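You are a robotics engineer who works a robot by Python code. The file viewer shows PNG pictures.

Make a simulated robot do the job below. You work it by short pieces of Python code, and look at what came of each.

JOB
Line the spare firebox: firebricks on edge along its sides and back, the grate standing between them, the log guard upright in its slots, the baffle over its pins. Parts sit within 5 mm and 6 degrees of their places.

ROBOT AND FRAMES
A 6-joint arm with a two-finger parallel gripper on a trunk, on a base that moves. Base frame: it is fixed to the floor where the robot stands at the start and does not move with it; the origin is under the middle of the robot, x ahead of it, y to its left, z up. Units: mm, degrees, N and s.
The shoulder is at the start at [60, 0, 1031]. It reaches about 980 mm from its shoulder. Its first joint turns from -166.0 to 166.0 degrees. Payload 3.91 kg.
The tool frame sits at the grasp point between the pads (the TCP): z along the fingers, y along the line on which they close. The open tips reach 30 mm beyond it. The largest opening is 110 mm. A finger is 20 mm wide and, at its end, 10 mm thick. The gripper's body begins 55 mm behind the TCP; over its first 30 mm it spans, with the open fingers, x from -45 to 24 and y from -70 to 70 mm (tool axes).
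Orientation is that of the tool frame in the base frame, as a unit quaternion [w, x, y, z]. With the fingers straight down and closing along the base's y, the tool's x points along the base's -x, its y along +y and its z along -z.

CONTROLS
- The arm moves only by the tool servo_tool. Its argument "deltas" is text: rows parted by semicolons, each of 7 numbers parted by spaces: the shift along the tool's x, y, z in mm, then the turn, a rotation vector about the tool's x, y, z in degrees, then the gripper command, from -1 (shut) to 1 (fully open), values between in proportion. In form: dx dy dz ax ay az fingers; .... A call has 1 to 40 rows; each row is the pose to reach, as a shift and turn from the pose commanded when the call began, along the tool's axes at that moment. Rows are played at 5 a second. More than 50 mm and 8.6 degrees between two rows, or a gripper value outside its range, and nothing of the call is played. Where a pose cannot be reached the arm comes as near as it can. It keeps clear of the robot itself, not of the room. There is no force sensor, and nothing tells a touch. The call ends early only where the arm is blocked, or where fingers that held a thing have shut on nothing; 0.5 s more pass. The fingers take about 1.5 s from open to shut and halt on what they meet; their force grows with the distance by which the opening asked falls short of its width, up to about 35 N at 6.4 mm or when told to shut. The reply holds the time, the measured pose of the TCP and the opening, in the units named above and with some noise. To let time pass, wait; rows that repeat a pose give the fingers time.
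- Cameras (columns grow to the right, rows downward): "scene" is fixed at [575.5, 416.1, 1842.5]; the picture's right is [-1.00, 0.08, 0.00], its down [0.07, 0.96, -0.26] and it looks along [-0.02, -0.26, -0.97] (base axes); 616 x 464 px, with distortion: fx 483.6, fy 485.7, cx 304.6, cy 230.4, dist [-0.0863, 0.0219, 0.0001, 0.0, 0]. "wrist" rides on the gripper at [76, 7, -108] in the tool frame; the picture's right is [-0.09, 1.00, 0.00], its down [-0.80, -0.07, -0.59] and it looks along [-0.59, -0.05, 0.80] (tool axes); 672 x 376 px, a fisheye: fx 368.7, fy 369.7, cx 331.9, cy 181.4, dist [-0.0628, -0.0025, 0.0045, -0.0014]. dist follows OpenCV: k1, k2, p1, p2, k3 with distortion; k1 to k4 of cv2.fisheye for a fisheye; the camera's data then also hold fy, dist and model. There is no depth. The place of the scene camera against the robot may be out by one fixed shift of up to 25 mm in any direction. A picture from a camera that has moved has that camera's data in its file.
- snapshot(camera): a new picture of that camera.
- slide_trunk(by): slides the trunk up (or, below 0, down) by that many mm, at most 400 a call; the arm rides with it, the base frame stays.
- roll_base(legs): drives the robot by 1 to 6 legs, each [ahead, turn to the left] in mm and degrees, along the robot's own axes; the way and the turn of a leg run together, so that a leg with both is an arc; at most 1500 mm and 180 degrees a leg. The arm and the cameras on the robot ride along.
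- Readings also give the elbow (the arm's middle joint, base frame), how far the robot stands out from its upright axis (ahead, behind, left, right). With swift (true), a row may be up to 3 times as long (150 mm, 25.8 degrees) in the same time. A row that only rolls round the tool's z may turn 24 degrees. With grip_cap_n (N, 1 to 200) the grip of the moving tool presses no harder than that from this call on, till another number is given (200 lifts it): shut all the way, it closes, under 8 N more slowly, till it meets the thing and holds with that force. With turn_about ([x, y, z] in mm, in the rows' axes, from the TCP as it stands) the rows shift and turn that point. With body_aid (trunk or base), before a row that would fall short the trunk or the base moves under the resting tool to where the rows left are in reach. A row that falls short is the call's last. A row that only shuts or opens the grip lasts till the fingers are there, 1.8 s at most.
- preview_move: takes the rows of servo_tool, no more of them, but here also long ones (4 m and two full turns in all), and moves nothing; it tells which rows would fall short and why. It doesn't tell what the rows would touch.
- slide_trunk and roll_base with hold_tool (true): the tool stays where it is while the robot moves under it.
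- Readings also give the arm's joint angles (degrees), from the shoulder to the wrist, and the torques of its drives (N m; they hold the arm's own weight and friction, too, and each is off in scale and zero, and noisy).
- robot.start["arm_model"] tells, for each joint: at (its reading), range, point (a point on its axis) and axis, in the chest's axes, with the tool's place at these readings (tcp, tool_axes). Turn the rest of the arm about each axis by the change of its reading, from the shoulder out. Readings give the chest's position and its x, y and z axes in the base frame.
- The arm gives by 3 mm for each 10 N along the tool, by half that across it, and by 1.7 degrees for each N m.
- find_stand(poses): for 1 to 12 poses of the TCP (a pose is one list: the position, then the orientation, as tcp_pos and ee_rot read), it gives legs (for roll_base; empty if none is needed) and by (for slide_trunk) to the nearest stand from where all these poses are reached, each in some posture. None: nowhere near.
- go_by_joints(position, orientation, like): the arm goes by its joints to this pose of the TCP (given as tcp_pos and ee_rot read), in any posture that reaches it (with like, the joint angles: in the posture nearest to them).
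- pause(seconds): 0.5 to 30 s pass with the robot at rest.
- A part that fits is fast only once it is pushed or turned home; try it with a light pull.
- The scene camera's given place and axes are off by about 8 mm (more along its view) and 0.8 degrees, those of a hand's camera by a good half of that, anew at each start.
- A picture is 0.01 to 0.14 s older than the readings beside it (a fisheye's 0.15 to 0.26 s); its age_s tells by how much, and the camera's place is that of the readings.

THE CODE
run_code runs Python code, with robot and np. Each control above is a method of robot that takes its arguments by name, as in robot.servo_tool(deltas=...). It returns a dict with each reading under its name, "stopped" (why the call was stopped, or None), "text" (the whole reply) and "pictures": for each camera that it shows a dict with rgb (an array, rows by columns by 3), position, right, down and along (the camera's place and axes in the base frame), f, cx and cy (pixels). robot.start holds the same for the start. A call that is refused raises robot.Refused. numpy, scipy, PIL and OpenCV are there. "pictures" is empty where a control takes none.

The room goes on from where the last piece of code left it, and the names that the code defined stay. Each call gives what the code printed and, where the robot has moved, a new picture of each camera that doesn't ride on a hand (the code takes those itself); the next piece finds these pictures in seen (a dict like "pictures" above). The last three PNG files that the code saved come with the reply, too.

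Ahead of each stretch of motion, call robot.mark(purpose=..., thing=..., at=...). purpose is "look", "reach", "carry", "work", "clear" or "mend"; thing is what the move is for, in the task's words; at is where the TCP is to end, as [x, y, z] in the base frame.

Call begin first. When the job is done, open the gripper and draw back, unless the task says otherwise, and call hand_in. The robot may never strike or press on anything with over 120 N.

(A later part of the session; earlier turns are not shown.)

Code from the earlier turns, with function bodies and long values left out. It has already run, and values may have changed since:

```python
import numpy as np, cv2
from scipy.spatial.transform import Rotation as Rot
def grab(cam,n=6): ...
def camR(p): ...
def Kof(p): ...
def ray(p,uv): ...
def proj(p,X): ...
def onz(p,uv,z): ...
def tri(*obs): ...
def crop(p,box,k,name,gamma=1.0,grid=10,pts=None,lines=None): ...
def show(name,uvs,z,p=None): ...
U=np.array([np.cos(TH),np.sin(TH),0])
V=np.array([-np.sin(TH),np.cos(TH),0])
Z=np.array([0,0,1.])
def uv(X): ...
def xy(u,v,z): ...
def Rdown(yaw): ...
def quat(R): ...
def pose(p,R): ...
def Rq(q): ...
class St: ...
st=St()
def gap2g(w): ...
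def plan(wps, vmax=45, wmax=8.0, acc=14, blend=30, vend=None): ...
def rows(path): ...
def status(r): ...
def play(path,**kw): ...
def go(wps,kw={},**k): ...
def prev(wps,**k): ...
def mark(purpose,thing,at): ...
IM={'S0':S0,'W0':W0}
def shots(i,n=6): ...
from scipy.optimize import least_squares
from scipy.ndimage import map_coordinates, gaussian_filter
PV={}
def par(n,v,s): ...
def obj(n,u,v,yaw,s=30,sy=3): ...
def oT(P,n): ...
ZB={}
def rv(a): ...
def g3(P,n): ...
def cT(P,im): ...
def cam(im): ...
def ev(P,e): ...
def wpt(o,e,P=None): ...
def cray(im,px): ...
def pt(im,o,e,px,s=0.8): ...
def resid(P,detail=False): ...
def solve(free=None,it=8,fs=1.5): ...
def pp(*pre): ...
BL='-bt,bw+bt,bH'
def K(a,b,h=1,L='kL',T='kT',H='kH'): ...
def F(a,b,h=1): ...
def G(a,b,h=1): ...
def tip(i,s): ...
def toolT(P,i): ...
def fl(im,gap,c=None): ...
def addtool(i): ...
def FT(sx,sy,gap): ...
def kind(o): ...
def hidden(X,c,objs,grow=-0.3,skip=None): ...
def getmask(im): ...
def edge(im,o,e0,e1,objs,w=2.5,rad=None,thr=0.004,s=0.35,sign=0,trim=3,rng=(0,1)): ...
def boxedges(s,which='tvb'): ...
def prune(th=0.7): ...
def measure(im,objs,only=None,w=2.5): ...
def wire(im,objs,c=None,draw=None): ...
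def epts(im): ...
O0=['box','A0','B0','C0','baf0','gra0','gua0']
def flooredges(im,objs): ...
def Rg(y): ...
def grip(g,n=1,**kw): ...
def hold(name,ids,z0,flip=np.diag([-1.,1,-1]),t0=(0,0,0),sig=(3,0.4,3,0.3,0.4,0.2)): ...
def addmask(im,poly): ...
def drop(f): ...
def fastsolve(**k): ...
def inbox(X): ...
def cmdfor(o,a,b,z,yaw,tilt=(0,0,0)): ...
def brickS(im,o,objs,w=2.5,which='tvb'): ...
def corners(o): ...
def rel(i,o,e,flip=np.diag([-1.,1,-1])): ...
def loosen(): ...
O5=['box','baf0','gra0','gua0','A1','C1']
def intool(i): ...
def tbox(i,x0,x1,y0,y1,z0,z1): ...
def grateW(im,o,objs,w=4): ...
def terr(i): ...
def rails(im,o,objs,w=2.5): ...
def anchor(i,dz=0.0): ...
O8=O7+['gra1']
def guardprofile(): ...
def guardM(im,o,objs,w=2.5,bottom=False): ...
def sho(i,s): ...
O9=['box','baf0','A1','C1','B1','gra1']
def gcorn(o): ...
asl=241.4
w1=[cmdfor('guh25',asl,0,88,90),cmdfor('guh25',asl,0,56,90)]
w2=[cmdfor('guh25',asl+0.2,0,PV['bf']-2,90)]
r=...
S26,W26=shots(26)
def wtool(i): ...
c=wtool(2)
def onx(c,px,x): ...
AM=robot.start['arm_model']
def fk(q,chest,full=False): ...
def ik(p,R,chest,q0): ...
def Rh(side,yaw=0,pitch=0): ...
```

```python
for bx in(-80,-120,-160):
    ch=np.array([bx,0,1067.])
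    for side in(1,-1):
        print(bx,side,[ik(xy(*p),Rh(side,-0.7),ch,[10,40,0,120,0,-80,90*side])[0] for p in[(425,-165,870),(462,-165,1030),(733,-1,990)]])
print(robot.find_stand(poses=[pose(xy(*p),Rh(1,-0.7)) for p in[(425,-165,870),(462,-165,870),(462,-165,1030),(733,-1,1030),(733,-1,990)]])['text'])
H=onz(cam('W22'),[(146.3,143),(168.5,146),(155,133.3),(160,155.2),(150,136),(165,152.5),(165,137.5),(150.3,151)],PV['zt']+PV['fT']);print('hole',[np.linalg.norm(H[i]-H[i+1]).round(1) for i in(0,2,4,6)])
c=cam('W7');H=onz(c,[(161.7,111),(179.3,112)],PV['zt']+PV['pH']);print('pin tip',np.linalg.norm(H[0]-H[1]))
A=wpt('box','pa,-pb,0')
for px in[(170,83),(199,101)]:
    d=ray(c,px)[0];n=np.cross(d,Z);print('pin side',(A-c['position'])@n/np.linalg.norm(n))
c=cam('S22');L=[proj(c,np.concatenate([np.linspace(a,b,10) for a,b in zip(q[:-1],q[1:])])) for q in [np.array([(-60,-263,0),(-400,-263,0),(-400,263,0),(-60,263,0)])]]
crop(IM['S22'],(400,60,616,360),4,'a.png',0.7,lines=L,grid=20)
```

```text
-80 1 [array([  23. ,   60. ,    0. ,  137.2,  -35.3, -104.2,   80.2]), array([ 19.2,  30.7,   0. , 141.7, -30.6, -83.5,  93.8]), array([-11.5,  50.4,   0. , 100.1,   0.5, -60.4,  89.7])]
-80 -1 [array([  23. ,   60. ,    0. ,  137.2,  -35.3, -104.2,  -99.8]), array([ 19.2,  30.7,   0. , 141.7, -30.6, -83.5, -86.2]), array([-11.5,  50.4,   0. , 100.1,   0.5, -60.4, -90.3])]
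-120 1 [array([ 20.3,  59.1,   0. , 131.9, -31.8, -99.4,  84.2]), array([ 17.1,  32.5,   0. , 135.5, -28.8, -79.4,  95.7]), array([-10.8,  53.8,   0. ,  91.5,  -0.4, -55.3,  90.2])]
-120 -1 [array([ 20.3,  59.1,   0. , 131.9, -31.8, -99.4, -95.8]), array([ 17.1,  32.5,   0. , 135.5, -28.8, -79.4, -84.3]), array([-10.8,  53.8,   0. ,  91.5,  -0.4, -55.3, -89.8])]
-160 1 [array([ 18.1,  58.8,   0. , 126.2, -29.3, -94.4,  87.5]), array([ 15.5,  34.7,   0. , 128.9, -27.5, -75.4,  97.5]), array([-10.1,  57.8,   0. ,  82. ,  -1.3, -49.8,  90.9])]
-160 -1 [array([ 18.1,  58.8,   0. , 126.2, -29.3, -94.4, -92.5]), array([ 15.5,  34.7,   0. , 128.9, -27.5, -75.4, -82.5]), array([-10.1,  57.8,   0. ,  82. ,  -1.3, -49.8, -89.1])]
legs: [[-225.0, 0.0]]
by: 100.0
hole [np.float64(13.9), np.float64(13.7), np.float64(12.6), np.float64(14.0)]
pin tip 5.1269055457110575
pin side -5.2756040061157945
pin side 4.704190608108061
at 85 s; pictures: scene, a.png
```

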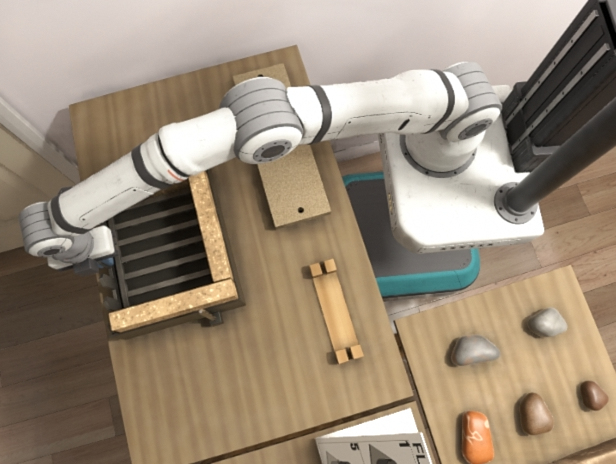

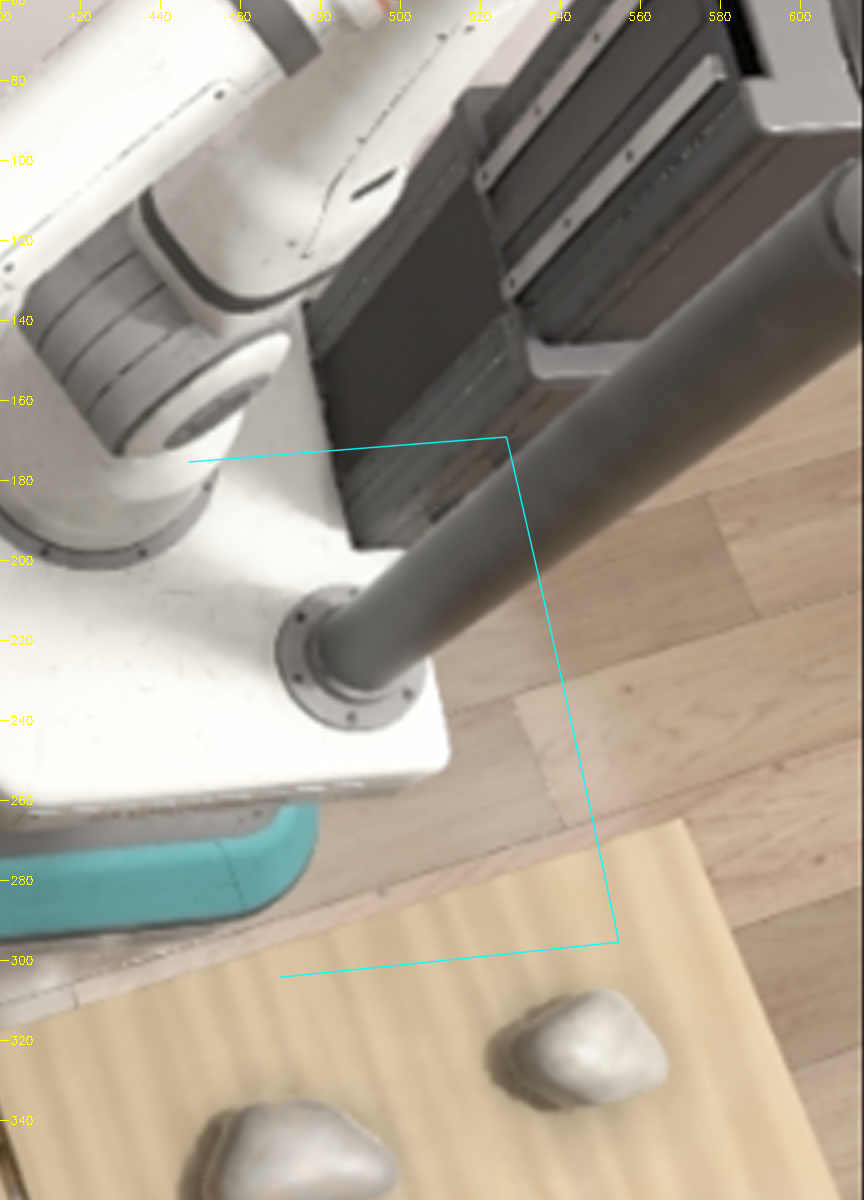

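```python
mark('clear','log guard',st.p+110*Z)
grip(gap2g(40))
st.p=st.p+xy(-0.5,-0.2,0.8)
Rf,tf=oT(PV,'baf0');dpull=Rf[:,1]
ps=wpt('baf0','0,-fW/2-10-9,47');Rr=Rg(PV['baf0_y']-90)
mark('reach','baffle',ps)
wp=[(np.r_[st.p[:2],1062],),(np.r_[ps[:2],1062],Rr,110),(ps,Rr)]
prev(wp)
go(wp,vend=7)
S27,W27=shots(27);addtool(27)
X=uv(wpt('box','241,0,0'));obj('gua1',X[0],X[1],PV['box_y']+90,5,2);ZB['gua1']='bf';par('gua1_rx',0,2);par('gua1_ry',0,0.5)
OA=O9+['gua1']
crop(W27,(0,0,672,300),2,'w.png',0.6,lines=wire('W27',OA),grid=50)
crop(S27,(60,130,280,360),6,'a.png',0.6,lines=wire('S27',OA,draw=['gua1']))
```

```text
t 86.4 stopped None tcp [962.3, 197.0, 930.7] uv [982.2  -3.9 930.7] err(uvz) [-0.9 -0.2 -0.2] rot err [ 0.14 -0.15 -0.13] gap 40.0
  q [-15.6, 60.6, 0.0, 50.1, 0.1, 69.1, -85.5] tau [-0.38, -28.59, -0.08, -8.63, -0.01, 0.02, 0.14] chest [202.8, 0.7, 1067.2] base [205.4, 0.6, 0.4]
every row is in reach
t 91.3 stopped None tcp [675.5, -28.3, 893.7] uv [ 655.4 -165.8  893.7] err(uvz) [-0.5  0.1 -0.5] rot err [ 0.11 -0.01 -0.11] gap 109.9
  q [4.0, 26.1, 0.0, 126.4, 0.4, 27.5, -15.4] tau [-0.14, -16.23, -0.24, -5.16, 0.04, 0.02, 0.05] chest [201.7, 0.3, 1068.1] base [205.4, 0.6, 0.4]
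cam in cmd tool frame [  76.73    6.82 -107.98] [-27.83 -30.17  91.79]
at 91 s; pictures: scene, w.png, a.png
```

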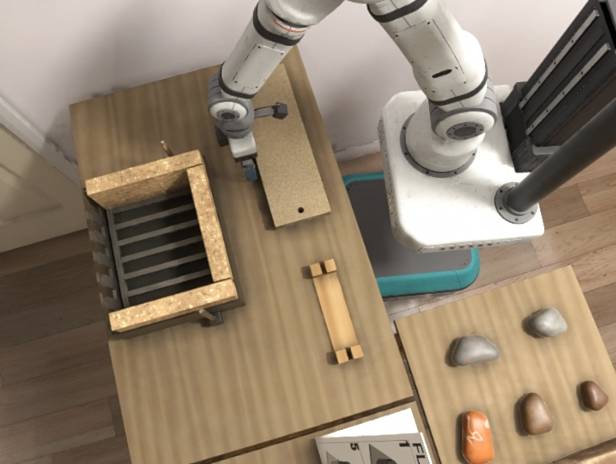

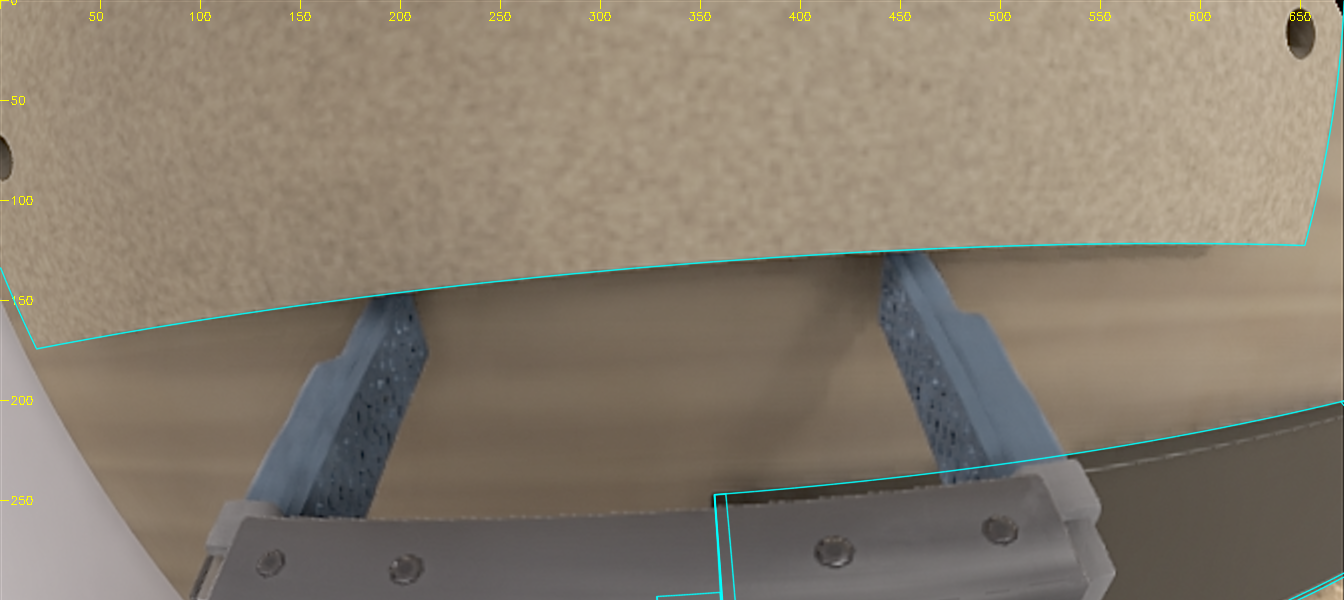

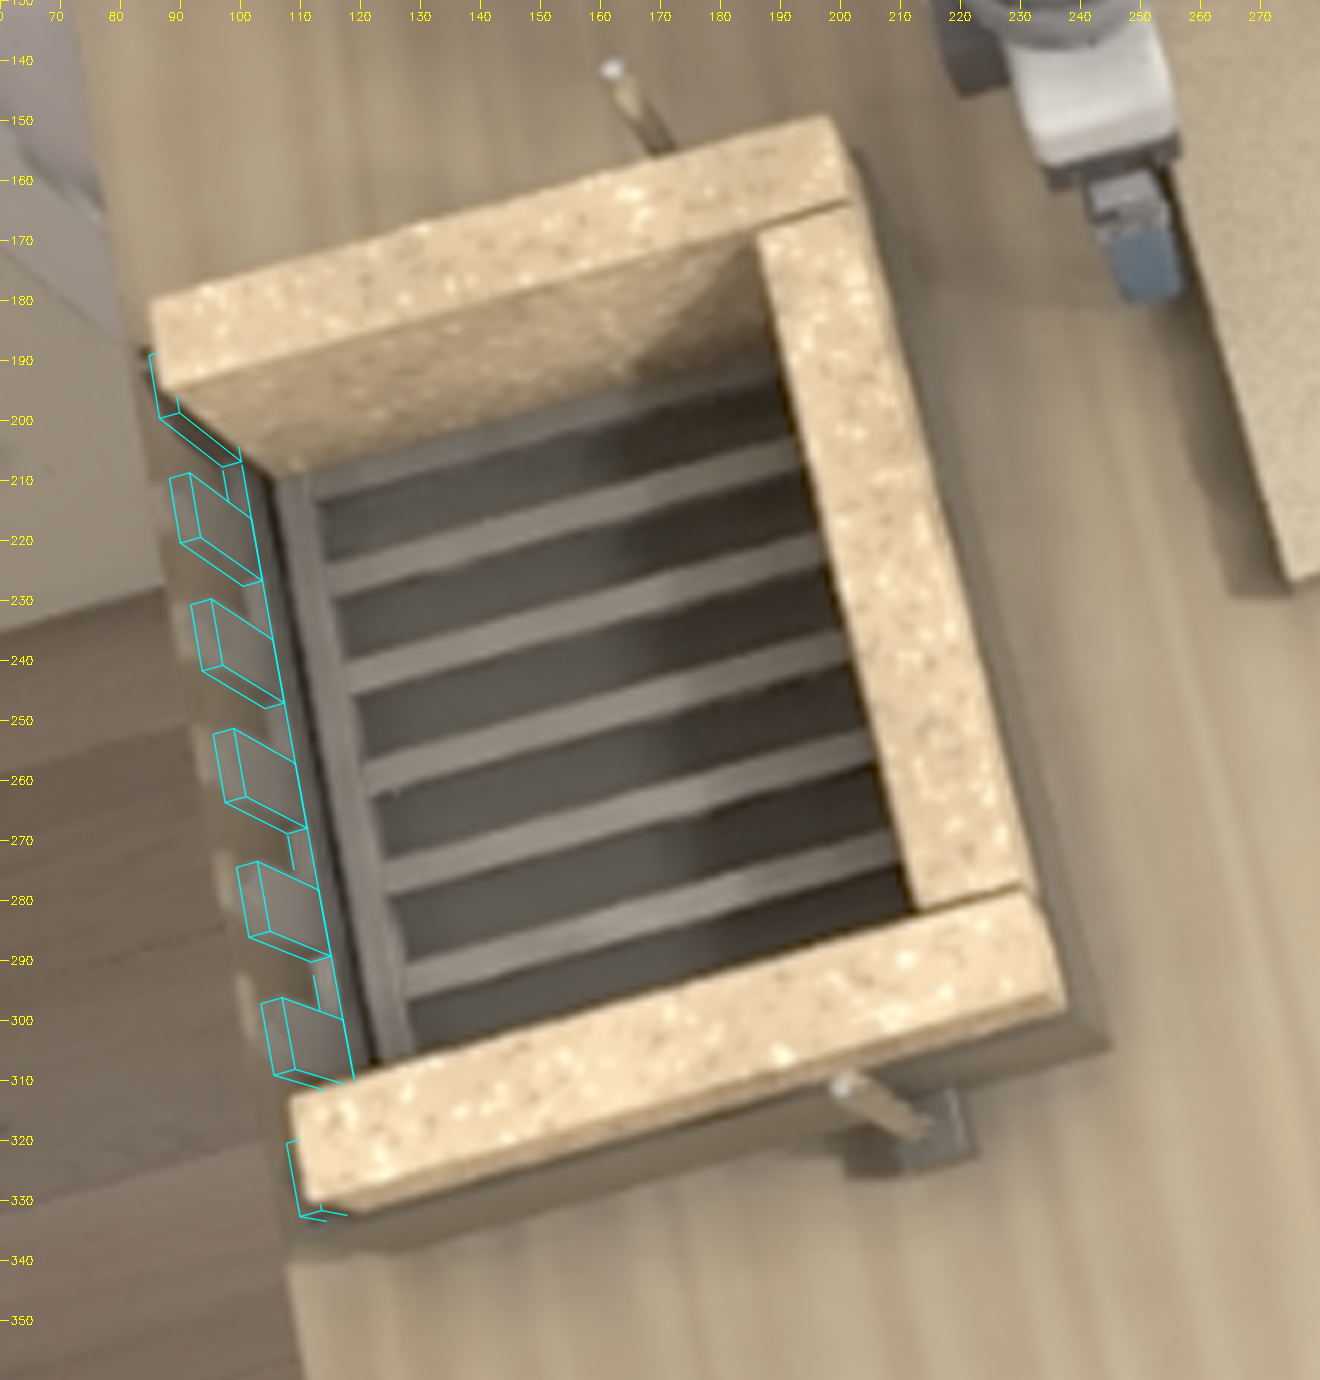

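```python
measure('W27',OA,['baf0']);pt('W27','baf0','pb,0,fT',(650.2,16.3),.8);loosen();prune();solve(fs=0.6);terr(27)
p=st.p+33*dpull
mark('work','baffle',p)
go([(p,)],vmax=9,acc=4)
S28,W28=shots(28);addtool(28)
obj('baf1',PV['baf0_u']-24,PV['baf0_v'],PV['baf0_y'],5,2)
OB=['box','A1','B1','C1','gra1','gua1']
crop(W28,(0,0,672,300),2,'w.png',0.6,lines=wire('W28',['baf1']),grid=50)
crop(S28,(215,50,355,245),7,'a.png',0.6)
```

```text
n 12277 rms 0.36
tool-cmd [-0.5 -0.   0.4] [ 0.17 -0.11 -0.09]
t 92.9 stopped None tcp [643.8, -34.1, 895.0] uv [ 623.2 -165.   895. ] err(uvz) [0.3 0.5 0.8] rot err [ 0.1  -0.13 -0.11] gap 109.9
  q [5.3, 23.4, 0.0, 131.9, 0.4, 24.7, -16.8] tau [-0.32, -14.17, 0.14, -2.91, 0.03, 0.64, 0.02] chest [202.0, 0.3, 1068.1] base [205.5, 0.6, 0.4]
cam in cmd tool frame [  76.81    5.99 -107.88] [-27.77 -30.12  91.43]
at 93 s; pictures: scene, w.png, a.png
```

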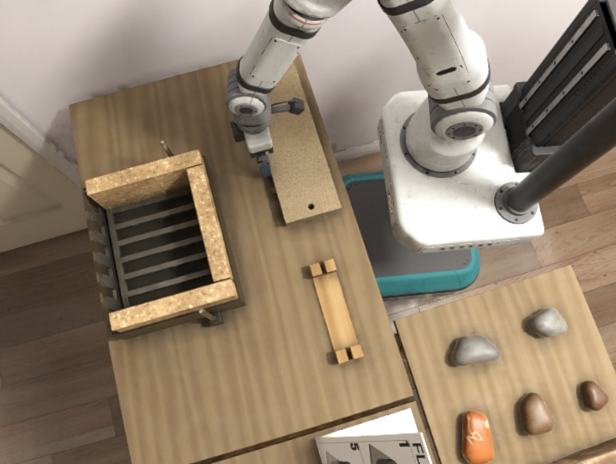

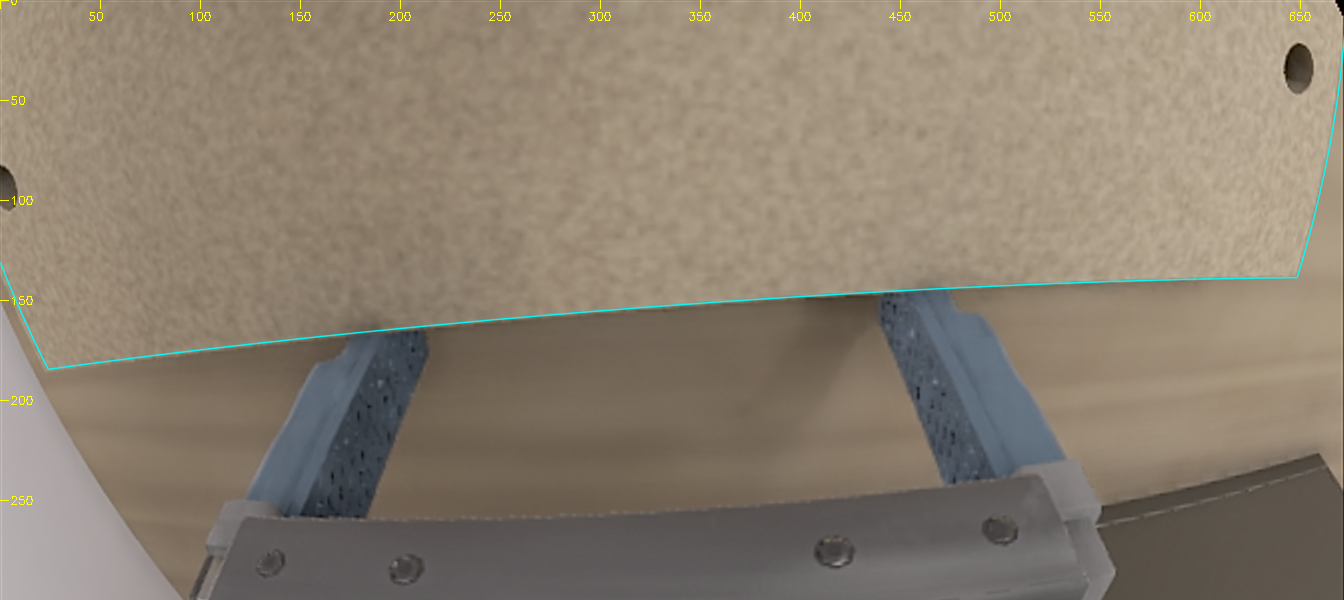

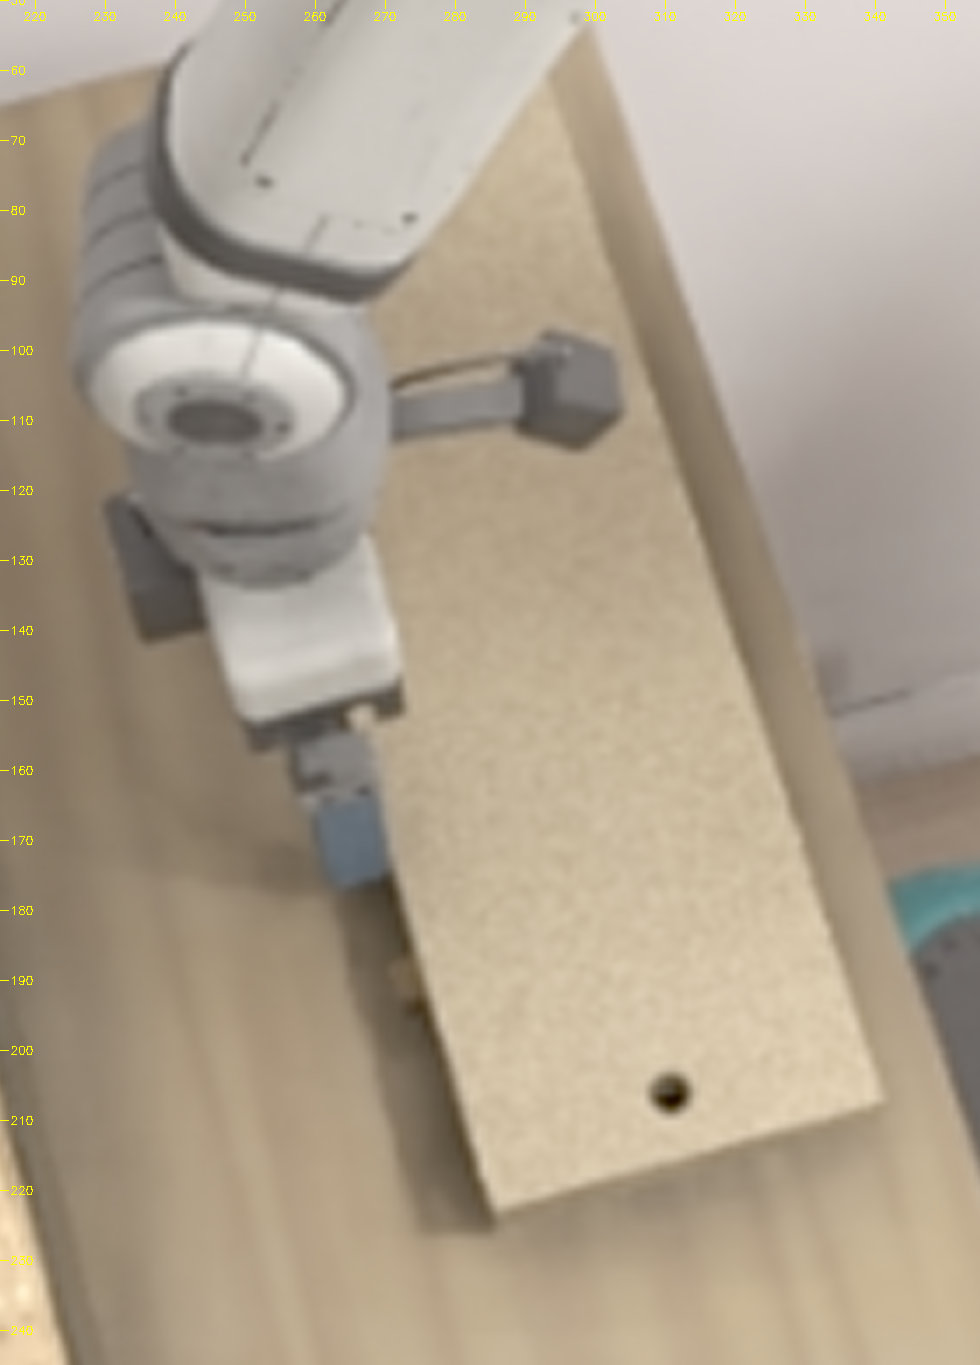

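```python
Sx=grab('scene',16);IM['S28']['f32']=Sx['f32']
addmask('S28',[(200,0),(310,0),(310,120),(276,150),(276,180),(200,180)])
measure('S28',['baf1']);measure('W28',['baf1']);pt('S28','baf1','pb,0,fT',(310.8,206),.5);pt('W28','baf1','pb,0,fT',(649.2,34),.8);loosen();prune();solve(fs=0.6);pp('baf','f','zt')
c=cam('S28');L=[proj(c,[wpt('baf0','80,%d,fB'%b),wpt('baf0','145,%d,fB'%b)]) for b in(-40,-45,-50)]
crop(IM['S28'],(255,172,295,208),24,'a.png',0.5,grid=5)
crop(IM['S28'],(255,172,295,208),24,'b.png',0.5,lines=L,grid=5)
Rf,tf=oT(PV,'baf0');print((onz(c,[(270.3,187),(272,193.5)],PV['zt']+PV['fB'])-tf)@Rf)
f=IM['S28']['f32']
for a in (95,112,132):
    bs=np.arange(-54,-32,1.5);print(a,[int(np.mean([map_coordinates(f[...,0],proj(c,wpt('baf0','%f,%f,fB'%(a+da,b)))[:,::-1].T,order=1)[0] for da in(-3,0,3)])) for b in bs])
print(bs)
```

```text
n 12568 rms 0.35
zt=847.17(0.59)  fL=370.23(0.48)  fW=119.58(0.16)  fT=32.84(0.36)  baf0_u=577.09(0.28)  baf0_v=-165.03(0.34)  baf0_y=89.32(0.06)  fx=10.04(0.23)  fz=30.33(0.36)  fg=0.11(0.19)  fB=13.19(0.48)  baf1_u=554.03(0.49)  baf1_v=-166.51(0.57)  baf1_y=89.39(0.14)
[[ 91.68 -45.97  13.19]
 [106.93 -46.31  13.19]]
95 [66, 63, 59, 56, 55, 57, 60, 61, 61, 60, 66, 89, 128, 157, 170]
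112 [66, 61, 58, 56, 53, 50, 45, 41, 38, 36, 46, 81, 136, 173, 180]
132 [81, 78, 75, 71, 67, 62, 58, 54, 51, 48, 53, 81, 127, 167, 180]
[-54.  -52.5 -51.  -49.5 -48.  -46.5 -45.  -43.5 -42.  -40.5 -39.  -37.5 -36.  -34.5 -33. ]
at 93 s; pictures: a.png, b.png
```

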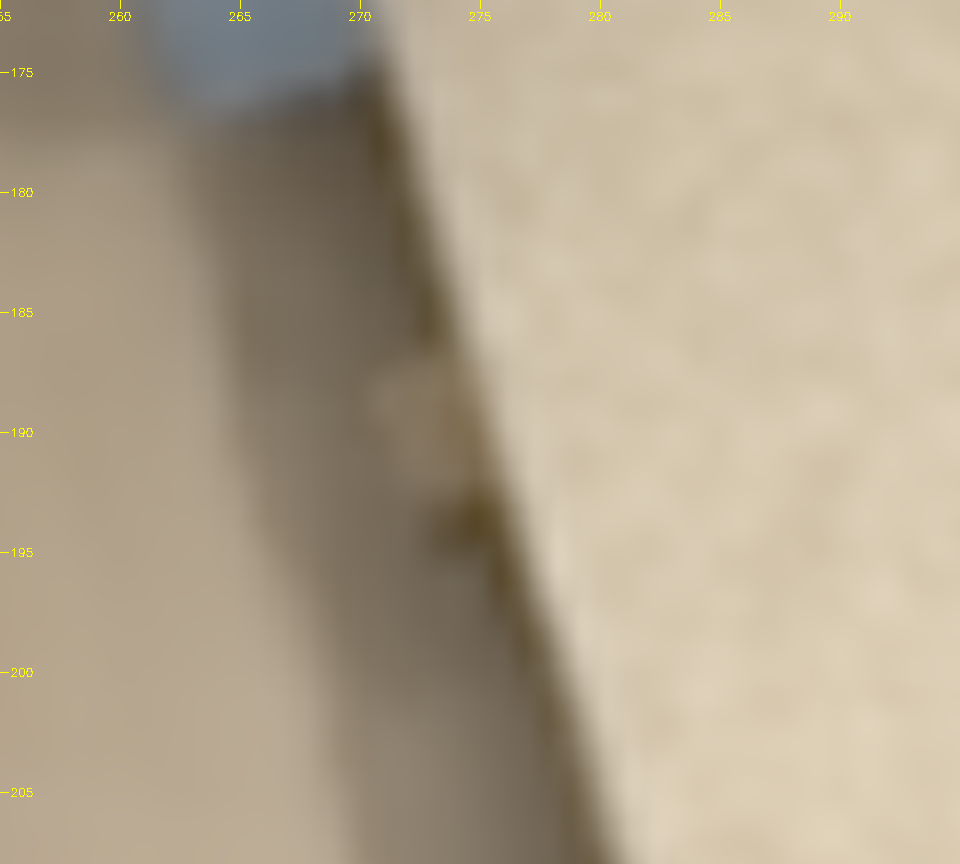

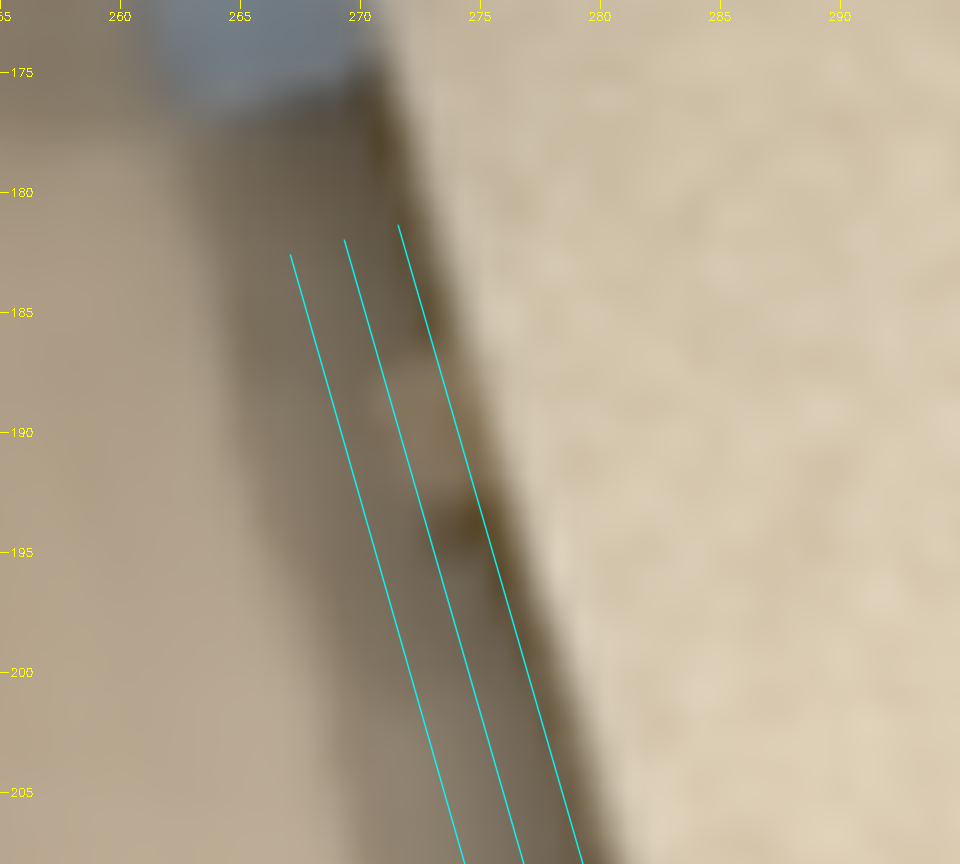

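```python
p=st.p+19*dpull
mark('work','baffle',p)
go([(p,)],vmax=7,acc=4,vend=2)
S29,W29=shots(29);addtool(29)
q=st.p-10*dpull+75*Z
mark('clear','baffle',q)
go([(st.p-6*dpull,),(q,None,90)],blend=4,acc=10)
S30,W30=shots(30);addtool(30)
obj('baf2',PV['baf1_u']-19,PV['baf1_v'],PV['baf1_y'],5,2)
crop(W30,(0,0,672,300),2,'w.png',0.6,lines=wire('W30',['baf2']),grid=50)
crop(W29,(0,0,672,300),2,'b.png',0.6,lines=wire('W29',['baf2']),grid=50)
crop(S30,(225,50,365,245),6,'a.png',0.6)
```

```text
t 94.4 stopped None tcp [625.2, -37.5, 894.6] uv [ 604.3 -164.6  894.6] err(uvz) [0.4 0.8 0.4] rot err [ 0.22 -0.14 -0.11] gap 109.9
  q [6.1, 21.8, 0.0, 134.8, 0.5, 23.2, -17.6] tau [0.15, -13.31, -0.03, -3.3, 0.07, 0.7, 0.0] chest [201.7, 0.3, 1068.1] base [205.5, 0.6, 0.4]
cam in cmd tool frame [  75.69    7.87 -108.88] [-27.8  -30.18  91.69]
t 95.9 stopped None tcp [635.5, -36.6, 969.0] uv [ 614.6 -165.8  969. ] err(uvz) [ 0.6 -0.4 -0.2] rot err [ 0.11 -0.01 -0.11] gap 91.5
  q [5.7, 12.7, 0.0, 131.0, 0.3, 36.4, -16.9] tau [-0.46, -11.87, 0.23, -6.26, -0.02, 0.07, 0.09] chest [201.7, 0.3, 1068.0] base [205.5, 0.6, 0.4]
cam in cmd tool frame [  75.9     6.35 -107.28] [-27.73 -30.1   91.63]
at 96 s; pictures: scene, w.png, b.png, a.png
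```

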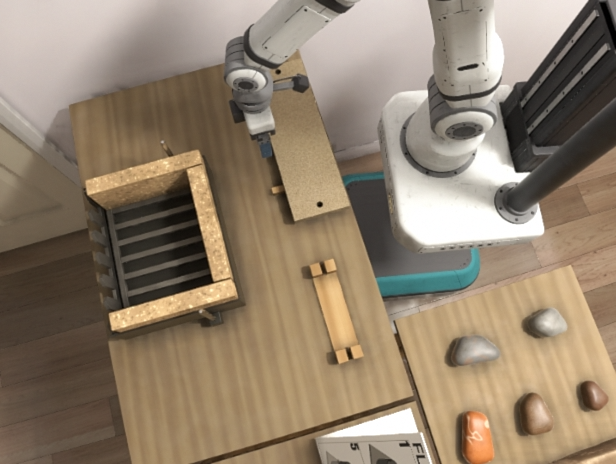

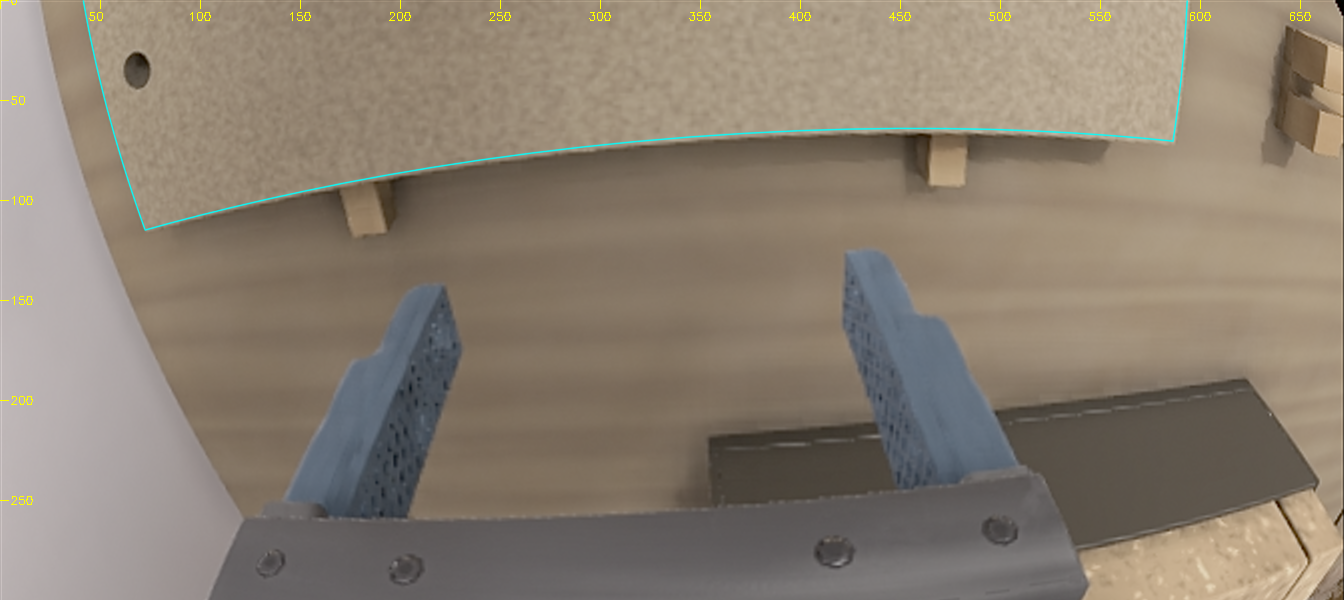

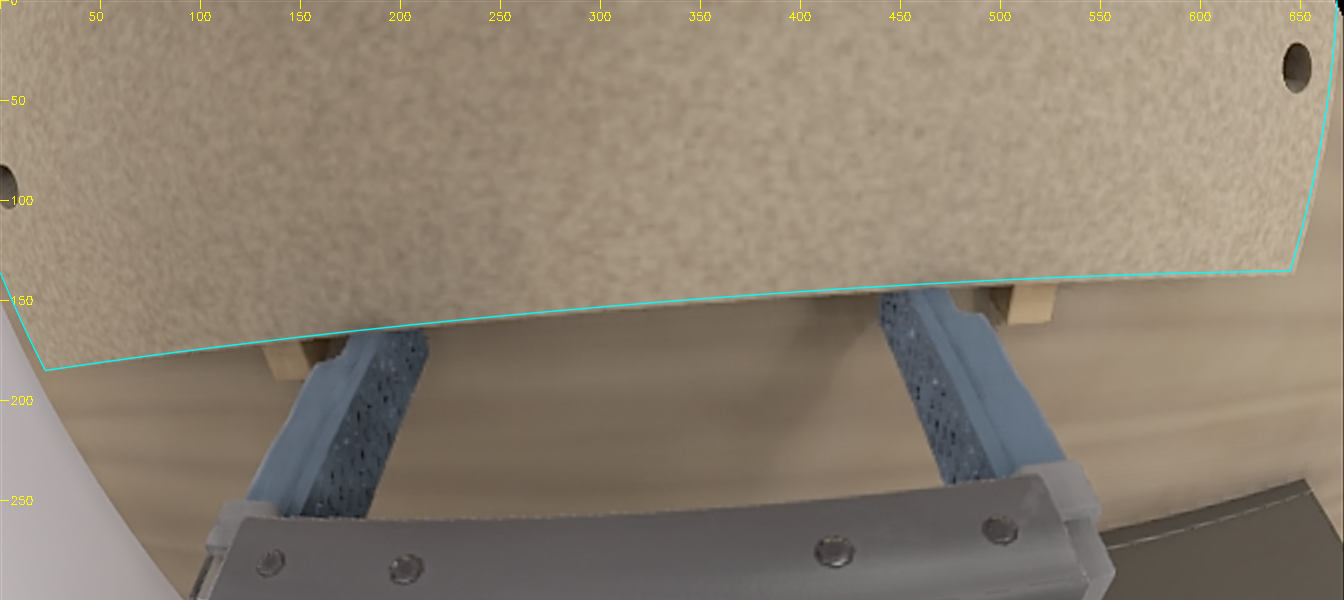

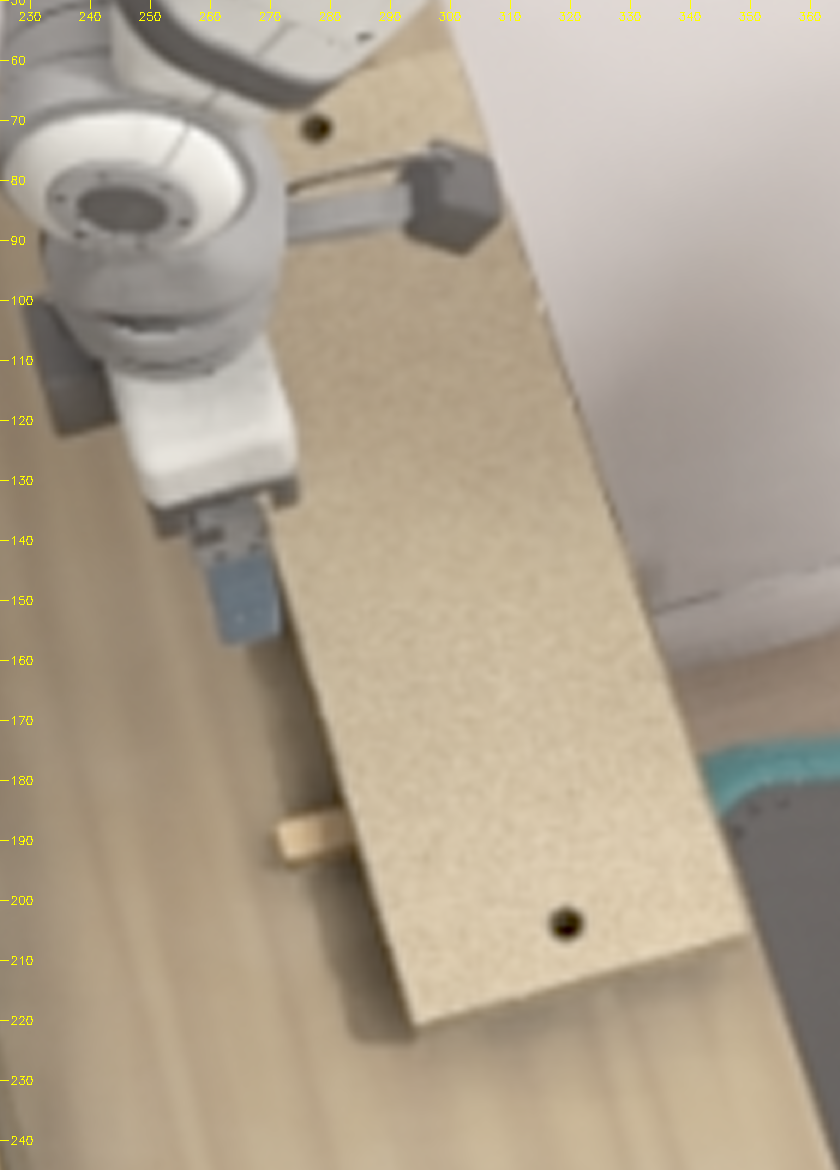

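```python
addmask('S30',[(200,0),(300,0),(312,75),(312,95),(278,135),(278,162),(200,162)])
measure('S30',['baf2']);measure('W30',['baf2'],w=3);pt('S30','baf2','pb,0,fT',(319.4,204),.5);pt('S30','baf2','-pb,0,fT',(277.7,71.3),.5);pt('W30','baf2','-pb,0,fT',(68.5,35),.8)
pt('W30','box','-bt,-bw-bt,0',(354.3,218),1);pt('W30','box','-bt,bw+bt,0',(623,189.5),1);pt('W30','box',BL,(659,242),1)
for im,w in(('W0',3),('W1',3),('W21',3),('W22',3),('W24',3),('S0',2.5)): print(edge(im,'tab','tu0,-390,0','tu0,150,0',['gua0'] if im!='W24' else ['guh24'],w,thr=0.015,s=0.6),end=' ')
loosen();prune();solve(fs=0.6);pp('baf2','f','zt','tu0','tab');terr(30)
Rf,tf=oT(PV,'baf0');print('battens',(onz(cam('W30'),[(176.5,118.5),(193.5,117),(465,92.5),(483,93)],PV['zt']+PV['fB'])-tf)@Rf)
print('near edge',uv(wpt('baf2','0,fW/2,fB')),'table edge',uv(wpt('tab','tu0,-160,0')))
ch=np.array([201.7-295,0,1068.]);q0=np.array(st.last['joint angles'])
for side in(1,-1):
    q1=ik(xy(415,-165,878),Rh(side,-0.7),ch,[10,40,0,120,0,-80,90*side])[0];print(q1)
    for s in np.linspace(0,1,11):
        p,R,pts=fk(q0+(q1-q0)*s,ch,True);print(round(s,1),'tcp',uv(p).round(),'tip',uv(p+30*R[:,2]).round(),'wrist',pts[5].round(),'cam',(p+R@[96,7,-115]).round())
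```

```text
113 70 48 66 34 65 n 13233 rms 0.35
zt=847.10(0.58)  fL=370.25(0.46)  fW=119.59(0.15)  fT=32.98(0.34)  tu0=469.19(0.37)  tab_u=0.00(0.01)  tab_v=0.00(0.01)  tab_y=-0.78(0.10)  fx=10.04(0.23)  fz=30.33(0.36)  fg=0.12(0.19)  fB=13.35(0.46)  baf2_u=535.70(0.45)  baf2_v=-165.71(0.51)  baf2_y=89.32(0.13)
tool-cmd [ 0.  -0.5 -1.4] [ 0.11 -0.    0.05]
battens [[-106.75  -45.11   13.35]
 [ -93.12  -45.97   13.35]
 [  93.86  -44.39   13.35]
 [ 107.58  -44.91   13.35]]
near edge [ 475.91 -165.01  860.45] table edge [ 466.96 -166.4   847.1 ]
[  23.1   58.6    0.   137.3  -35.2 -103.1   80.9]
0.0 tcp [ 324. -105.  969.] tip [ 324. -105.  939.] wrist [ 339.  -37. 1174.] cam [ 243.  -48. 1084.]
0.1 tcp [ 352. -132.  939.] tip [ 356. -134.  909.] wrist [ 342.  -49. 1141.] cam [ 260.  -50. 1038.]
0.2 tcp [ 378. -154.  913.] tip [ 386. -158.  885.] wrist [ 341.  -61. 1109.] cam [277. -52. 994.]
0.3 tcp [ 400. -171.  892.] tip [ 412. -175.  865.] wrist [ 338.  -72. 1076.] cam [294. -51. 954.]
0.4 tcp [ 419. -181.  876.] tip [ 435. -186.  851.] wrist [ 331.  -82. 1045.] cam [310. -47. 919.]
0.5 tcp [ 433. -185.  864.] tip [ 453. -189.  842.] wrist [ 322.  -91. 1014.] cam [324. -41. 892.]
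0.6 tcp [ 442. -184.  857.] tip [ 466. -188.  839.] wrist [310. -99. 984.] cam [334. -31. 874.]
0.7 tcp [ 446. -180.  856.] tip [ 472. -182.  841.] wrist [ 295. -106.  955.] cam [338. -21. 864.]
0.8 tcp [ 443. -174.  859.] tip [ 471. -175.  849.] wrist [ 278. -111.  928.] cam [336. -11. 864.]
0.9 tcp [ 432. -169.  867.] tip [ 462. -169.  862.] wrist [ 259. -115.  902.] cam [326.  -5. 872.]
1.0 tcp [ 415. -165.  878.] tip [ 445. -166.  878.] wrist [ 239. -116.  878.] cam [309.  -5. 885.]
[  23.1   58.6    0.   137.3  -35.2 -103.1  -99.1]
0.0 tcp [ 324. -105.  969.] tip [ 324. -105.  939.] wrist [ 339.  -37. 1174.] cam [ 243.  -48. 1084.]
0.1 tcp [ 352. -132.  939.] tip [ 356. -134.  909.] wrist [ 342.  -49. 1141.] cam [ 264.  -80. 1040.]
0.2 tcp [ 378. -154.  913.] tip [ 386. -158.  885.] wrist [ 341.  -61. 1109.] cam [ 285. -110. 1001.]
0.3 tcp [ 400. -171.  892.] tip [ 412. -175.  865.] wrist [ 338.  -72. 1076.] cam [ 307. -137.  966.]
0.4 tcp [ 419. -181.  876.] tip [ 435. -185.  851.] wrist [ 331.  -82. 1045.] cam [ 327. -158.  937.]
0.5 tcp [ 433. -185.  864.] tip [ 453. -189.  842.] wrist [ 322.  -91. 1014.] cam [ 346. -173.  913.]
0.6 tcp [ 442. -184.  857.] tip [ 466. -188.  839.] wrist [310. -99. 984.] cam [ 360. -183.  895.]
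0.7 tcp [ 446. -180.  856.] tip [ 472. -182.  841.] wrist [ 295. -106.  955.] cam [ 368. -189.  883.]
0.8 tcp [ 443. -174.  859.] tip [ 471. -175.  849.] wrist [ 278. -111.  928.] cam [ 369. -191.  875.]
0.9 tcp [ 432. -169.  867.] tip [ 462. -169.  862.] wrist [ 259. -115.  902.] cam [ 362. -192.  872.]
1.0 tcp [ 415. -165.  878.] tip [ 445. -166.  878.] wrist [ 239. -116.  878.] cam [ 346. -193.  871.]
at 96 s; pictures: none, as the robot has not moved
```

```python
def sweep(back,end,side):
    ch=np.array([201.7-back,0,1068.]);q1=ik(xy(*end),Rh(side,-0.7),ch,[10,40,0,120,0,-80,90*side])[0]
    C=np.array([(x,y,30) for x in(-10,10) for y in(-56,56)]+[(x,y,-55) for x in(-55,24) for y in(-72,72)]+[(96,7,-110)])
    mu=[];wx=[]
    for s in np.linspace(0,1,41):
        p,R,pts=fk(q0+(q1-q0)*s,ch,True);X=uv(p+C@R.T);mu.append(X[X[:,0].argmax()]);wx.append(pts[5][0]-ch[0]-190)
    mu=np.array(mu);print(back,end,side,q1,'furthest',mu[mu[:,0].argmax()].round(),'wrist to chest',round(min(wx)))
for back in(295,320,340):
    for end in[(385,-165,900),(385,-165,930),(400,-165,930)]:
        sweep(back,end,1);sweep(back,end,-1)
```

```text
295 (385, -165, 900) 1 [  26.7   55.5    0.   142.6  -39.2 -104.3   78.6] furthest [ 475. -156.  881.] wrist to chest 113
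295 (385, -165, 900) -1 [  26.7   55.5    0.   142.6  -39.2 -104.3 -101.4] furthest [ 476. -200.  891.] wrist to chest 113
295 (385, -165, 930) 1 [  26.7   49.8    0.   145.   -38.7 -101.7   80.8] furthest [ 471. -157.  906.] wrist to chest 113
295 (385, -165, 930) -1 [  26.7   49.8    0.   145.   -38.7 -101.7  -99.2] furthest [ 472. -202.  911.] wrist to chest 113
295 (400, -165, 930) 1 [  24.8   49.5    0.   143.3  -36.6 -100.3   82.4] furthest [ 482. -157.  910.] wrist to chest 127
295 (400, -165, 930) -1 [  24.8   49.5    0.   143.3  -36.6 -100.3  -97.6] furthest [ 482. -198.  918.] wrist to chest 127
320 (385, -165, 900) 1 [  24.5   54.8    0.   139.4  -36.5 -101.5   81.6] furthest [ 468. -155.  892.] wrist to chest 138
320 (385, -165, 900) -1 [  24.5   54.8    0.   139.4  -36.5 -101.5  -98.4] furthest [ 468. -196.  900.] wrist to chest 138
320 (385, -165, 930) 1 [ 24.5  49.3   0.  141.7 -36.1 -98.9  83.5] furthest [ 464. -157.  917.] wrist to chest 138
320 (385, -165, 930) -1 [ 24.5  49.3   0.  141.7 -36.1 -98.9 -96.5] furthest [ 464. -194.  924.] wrist to chest 138
320 (400, -165, 930) 1 [ 22.9  49.1   0.  139.9 -34.3 -97.5  84.9] furthest [ 475. -158.  921.] wrist to chest 152
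320 (400, -165, 930) -1 [ 22.9  49.1   0.  139.9 -34.3 -97.5 -95.1] furthest [ 474. -194.  928.] wrist to chest 152
340 (385, -165, 900) 1 [ 23.   54.4   0.  136.8 -34.6 -99.2  83.7] furthest [ 462. -156.  901.] wrist to chest 158
340 (385, -165, 900) -1 [ 23.   54.4   0.  136.8 -34.6 -99.2 -96.3] furthest [ 461. -193.  907.] wrist to chest 158
340 (385, -165, 930) 1 [ 23.   49.1   0.  139.  -34.4 -96.7  85.5] furthest [ 458. -157.  922.] wrist to chest 157
340 (385, -165, 930) -1 [ 23.   49.1   0.  139.  -34.4 -96.7 -94.5] furthest [ 457. -190.  932.] wrist to chest 157
340 (400, -165, 930) 1 [ 21.5  49.    0.  137.1 -32.7 -95.1  86.7] furthest [ 469. -158.  930.] wrist to chest 172
340 (400, -165, 930) -1 [ 21.5  49.    0.  137.1 -32.7 -95.1 -93.3] furthest [ 468. -191.  935.] wrist to chest 172
at 96 s; pictures: none, as the robot has not moved
```

```python
sweep(330,(375,-165,912),-1)
mark('reach','baffle',xy(464,-165,870))
r=robot.roll_base(legs=[[-330,0]]);print(r['text']);st.last=r
st.p=np.array(r['tcp_pos']);st.R=Rq(r['ee_rot'])
assert r['stopped'] is None and r['chest position'][0]<-115
ch=np.array(r['chest position']);RH=Rh(-1,PV['baf2_y']-90);pe=xy(375,-165,912)
q1=ik(pe,RH,ch,[10,40,0,120,0,-80,-90])[0]
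r=robot.go_by_joints(position=[float(a) for a in pe],orientation=[float(a) for a in quat(RH)],like=[float(a) for a in q1]);st.last=r;st.p=pe;st.R=RH;status(r)
S31,W31=shots(31);addtool(31)
crop(W31,(0,0,672,376),2,'w.png',0.6,lines=wire('W31',OB+['baf2']),grid=50)
```

```text
330 (375, -165, 912) -1 [  24.9   52.6    0.   140.2  -36.7 -100.4  -97.6] furthest [ 456. -196.  908.] wrist to chest 138
time: 98.6
tcp_pos: [298.1, -33.9, 969.1]
ee_rot: [0.001, -0.1, 0.995, 0.002]
finger_gap: 91.5
joint angles: [5.7, 12.7, 0.0, 130.9, 0.3, 36.4, -16.9]
joint torques: [-0.15, -12.67, 0.13, -6.11, 0.06, 0.0, 0.08]
elbow: [50.1, -12.9, 1450.1]
trunk travel left (down, up): [-492.0, 118.0]
robot x, y, heading: [-133.1, -1.9, 0.4]
stands out: [483.0, 260.0, 263.0, 263.0]
chest position: [-134.6, 0.0, 1067.1]
chest axes: [[1.0, 0.0072, 0.0004], [-0.0072, 1.0, 0.0], [-0.0004, 0.0, 1.0]]
t 102.2 stopped None tcp [401.3, -85.4, 911.4] uv [ 375.4 -165.7  911.4] err(uvz) [ 0.4 -0.7 -0.6] rot err [ 0.19  0.15 -0.05] gap 91.5
  q [25.0, 52.3, 0.0, 139.6, -36.2, -99.6, -96.9] tau [0.06, -19.17, 0.19, -0.93, -0.2, -1.03, 0.1] chest [-133.9, -1.9, 1067.3] base [-133.0, -1.9, 0.4]
cam in cmd tool frame [  75.41    6.5  -107.69] [-27.61 -30.11  91.62]
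at 102 s; pictures: scene, w.png
```

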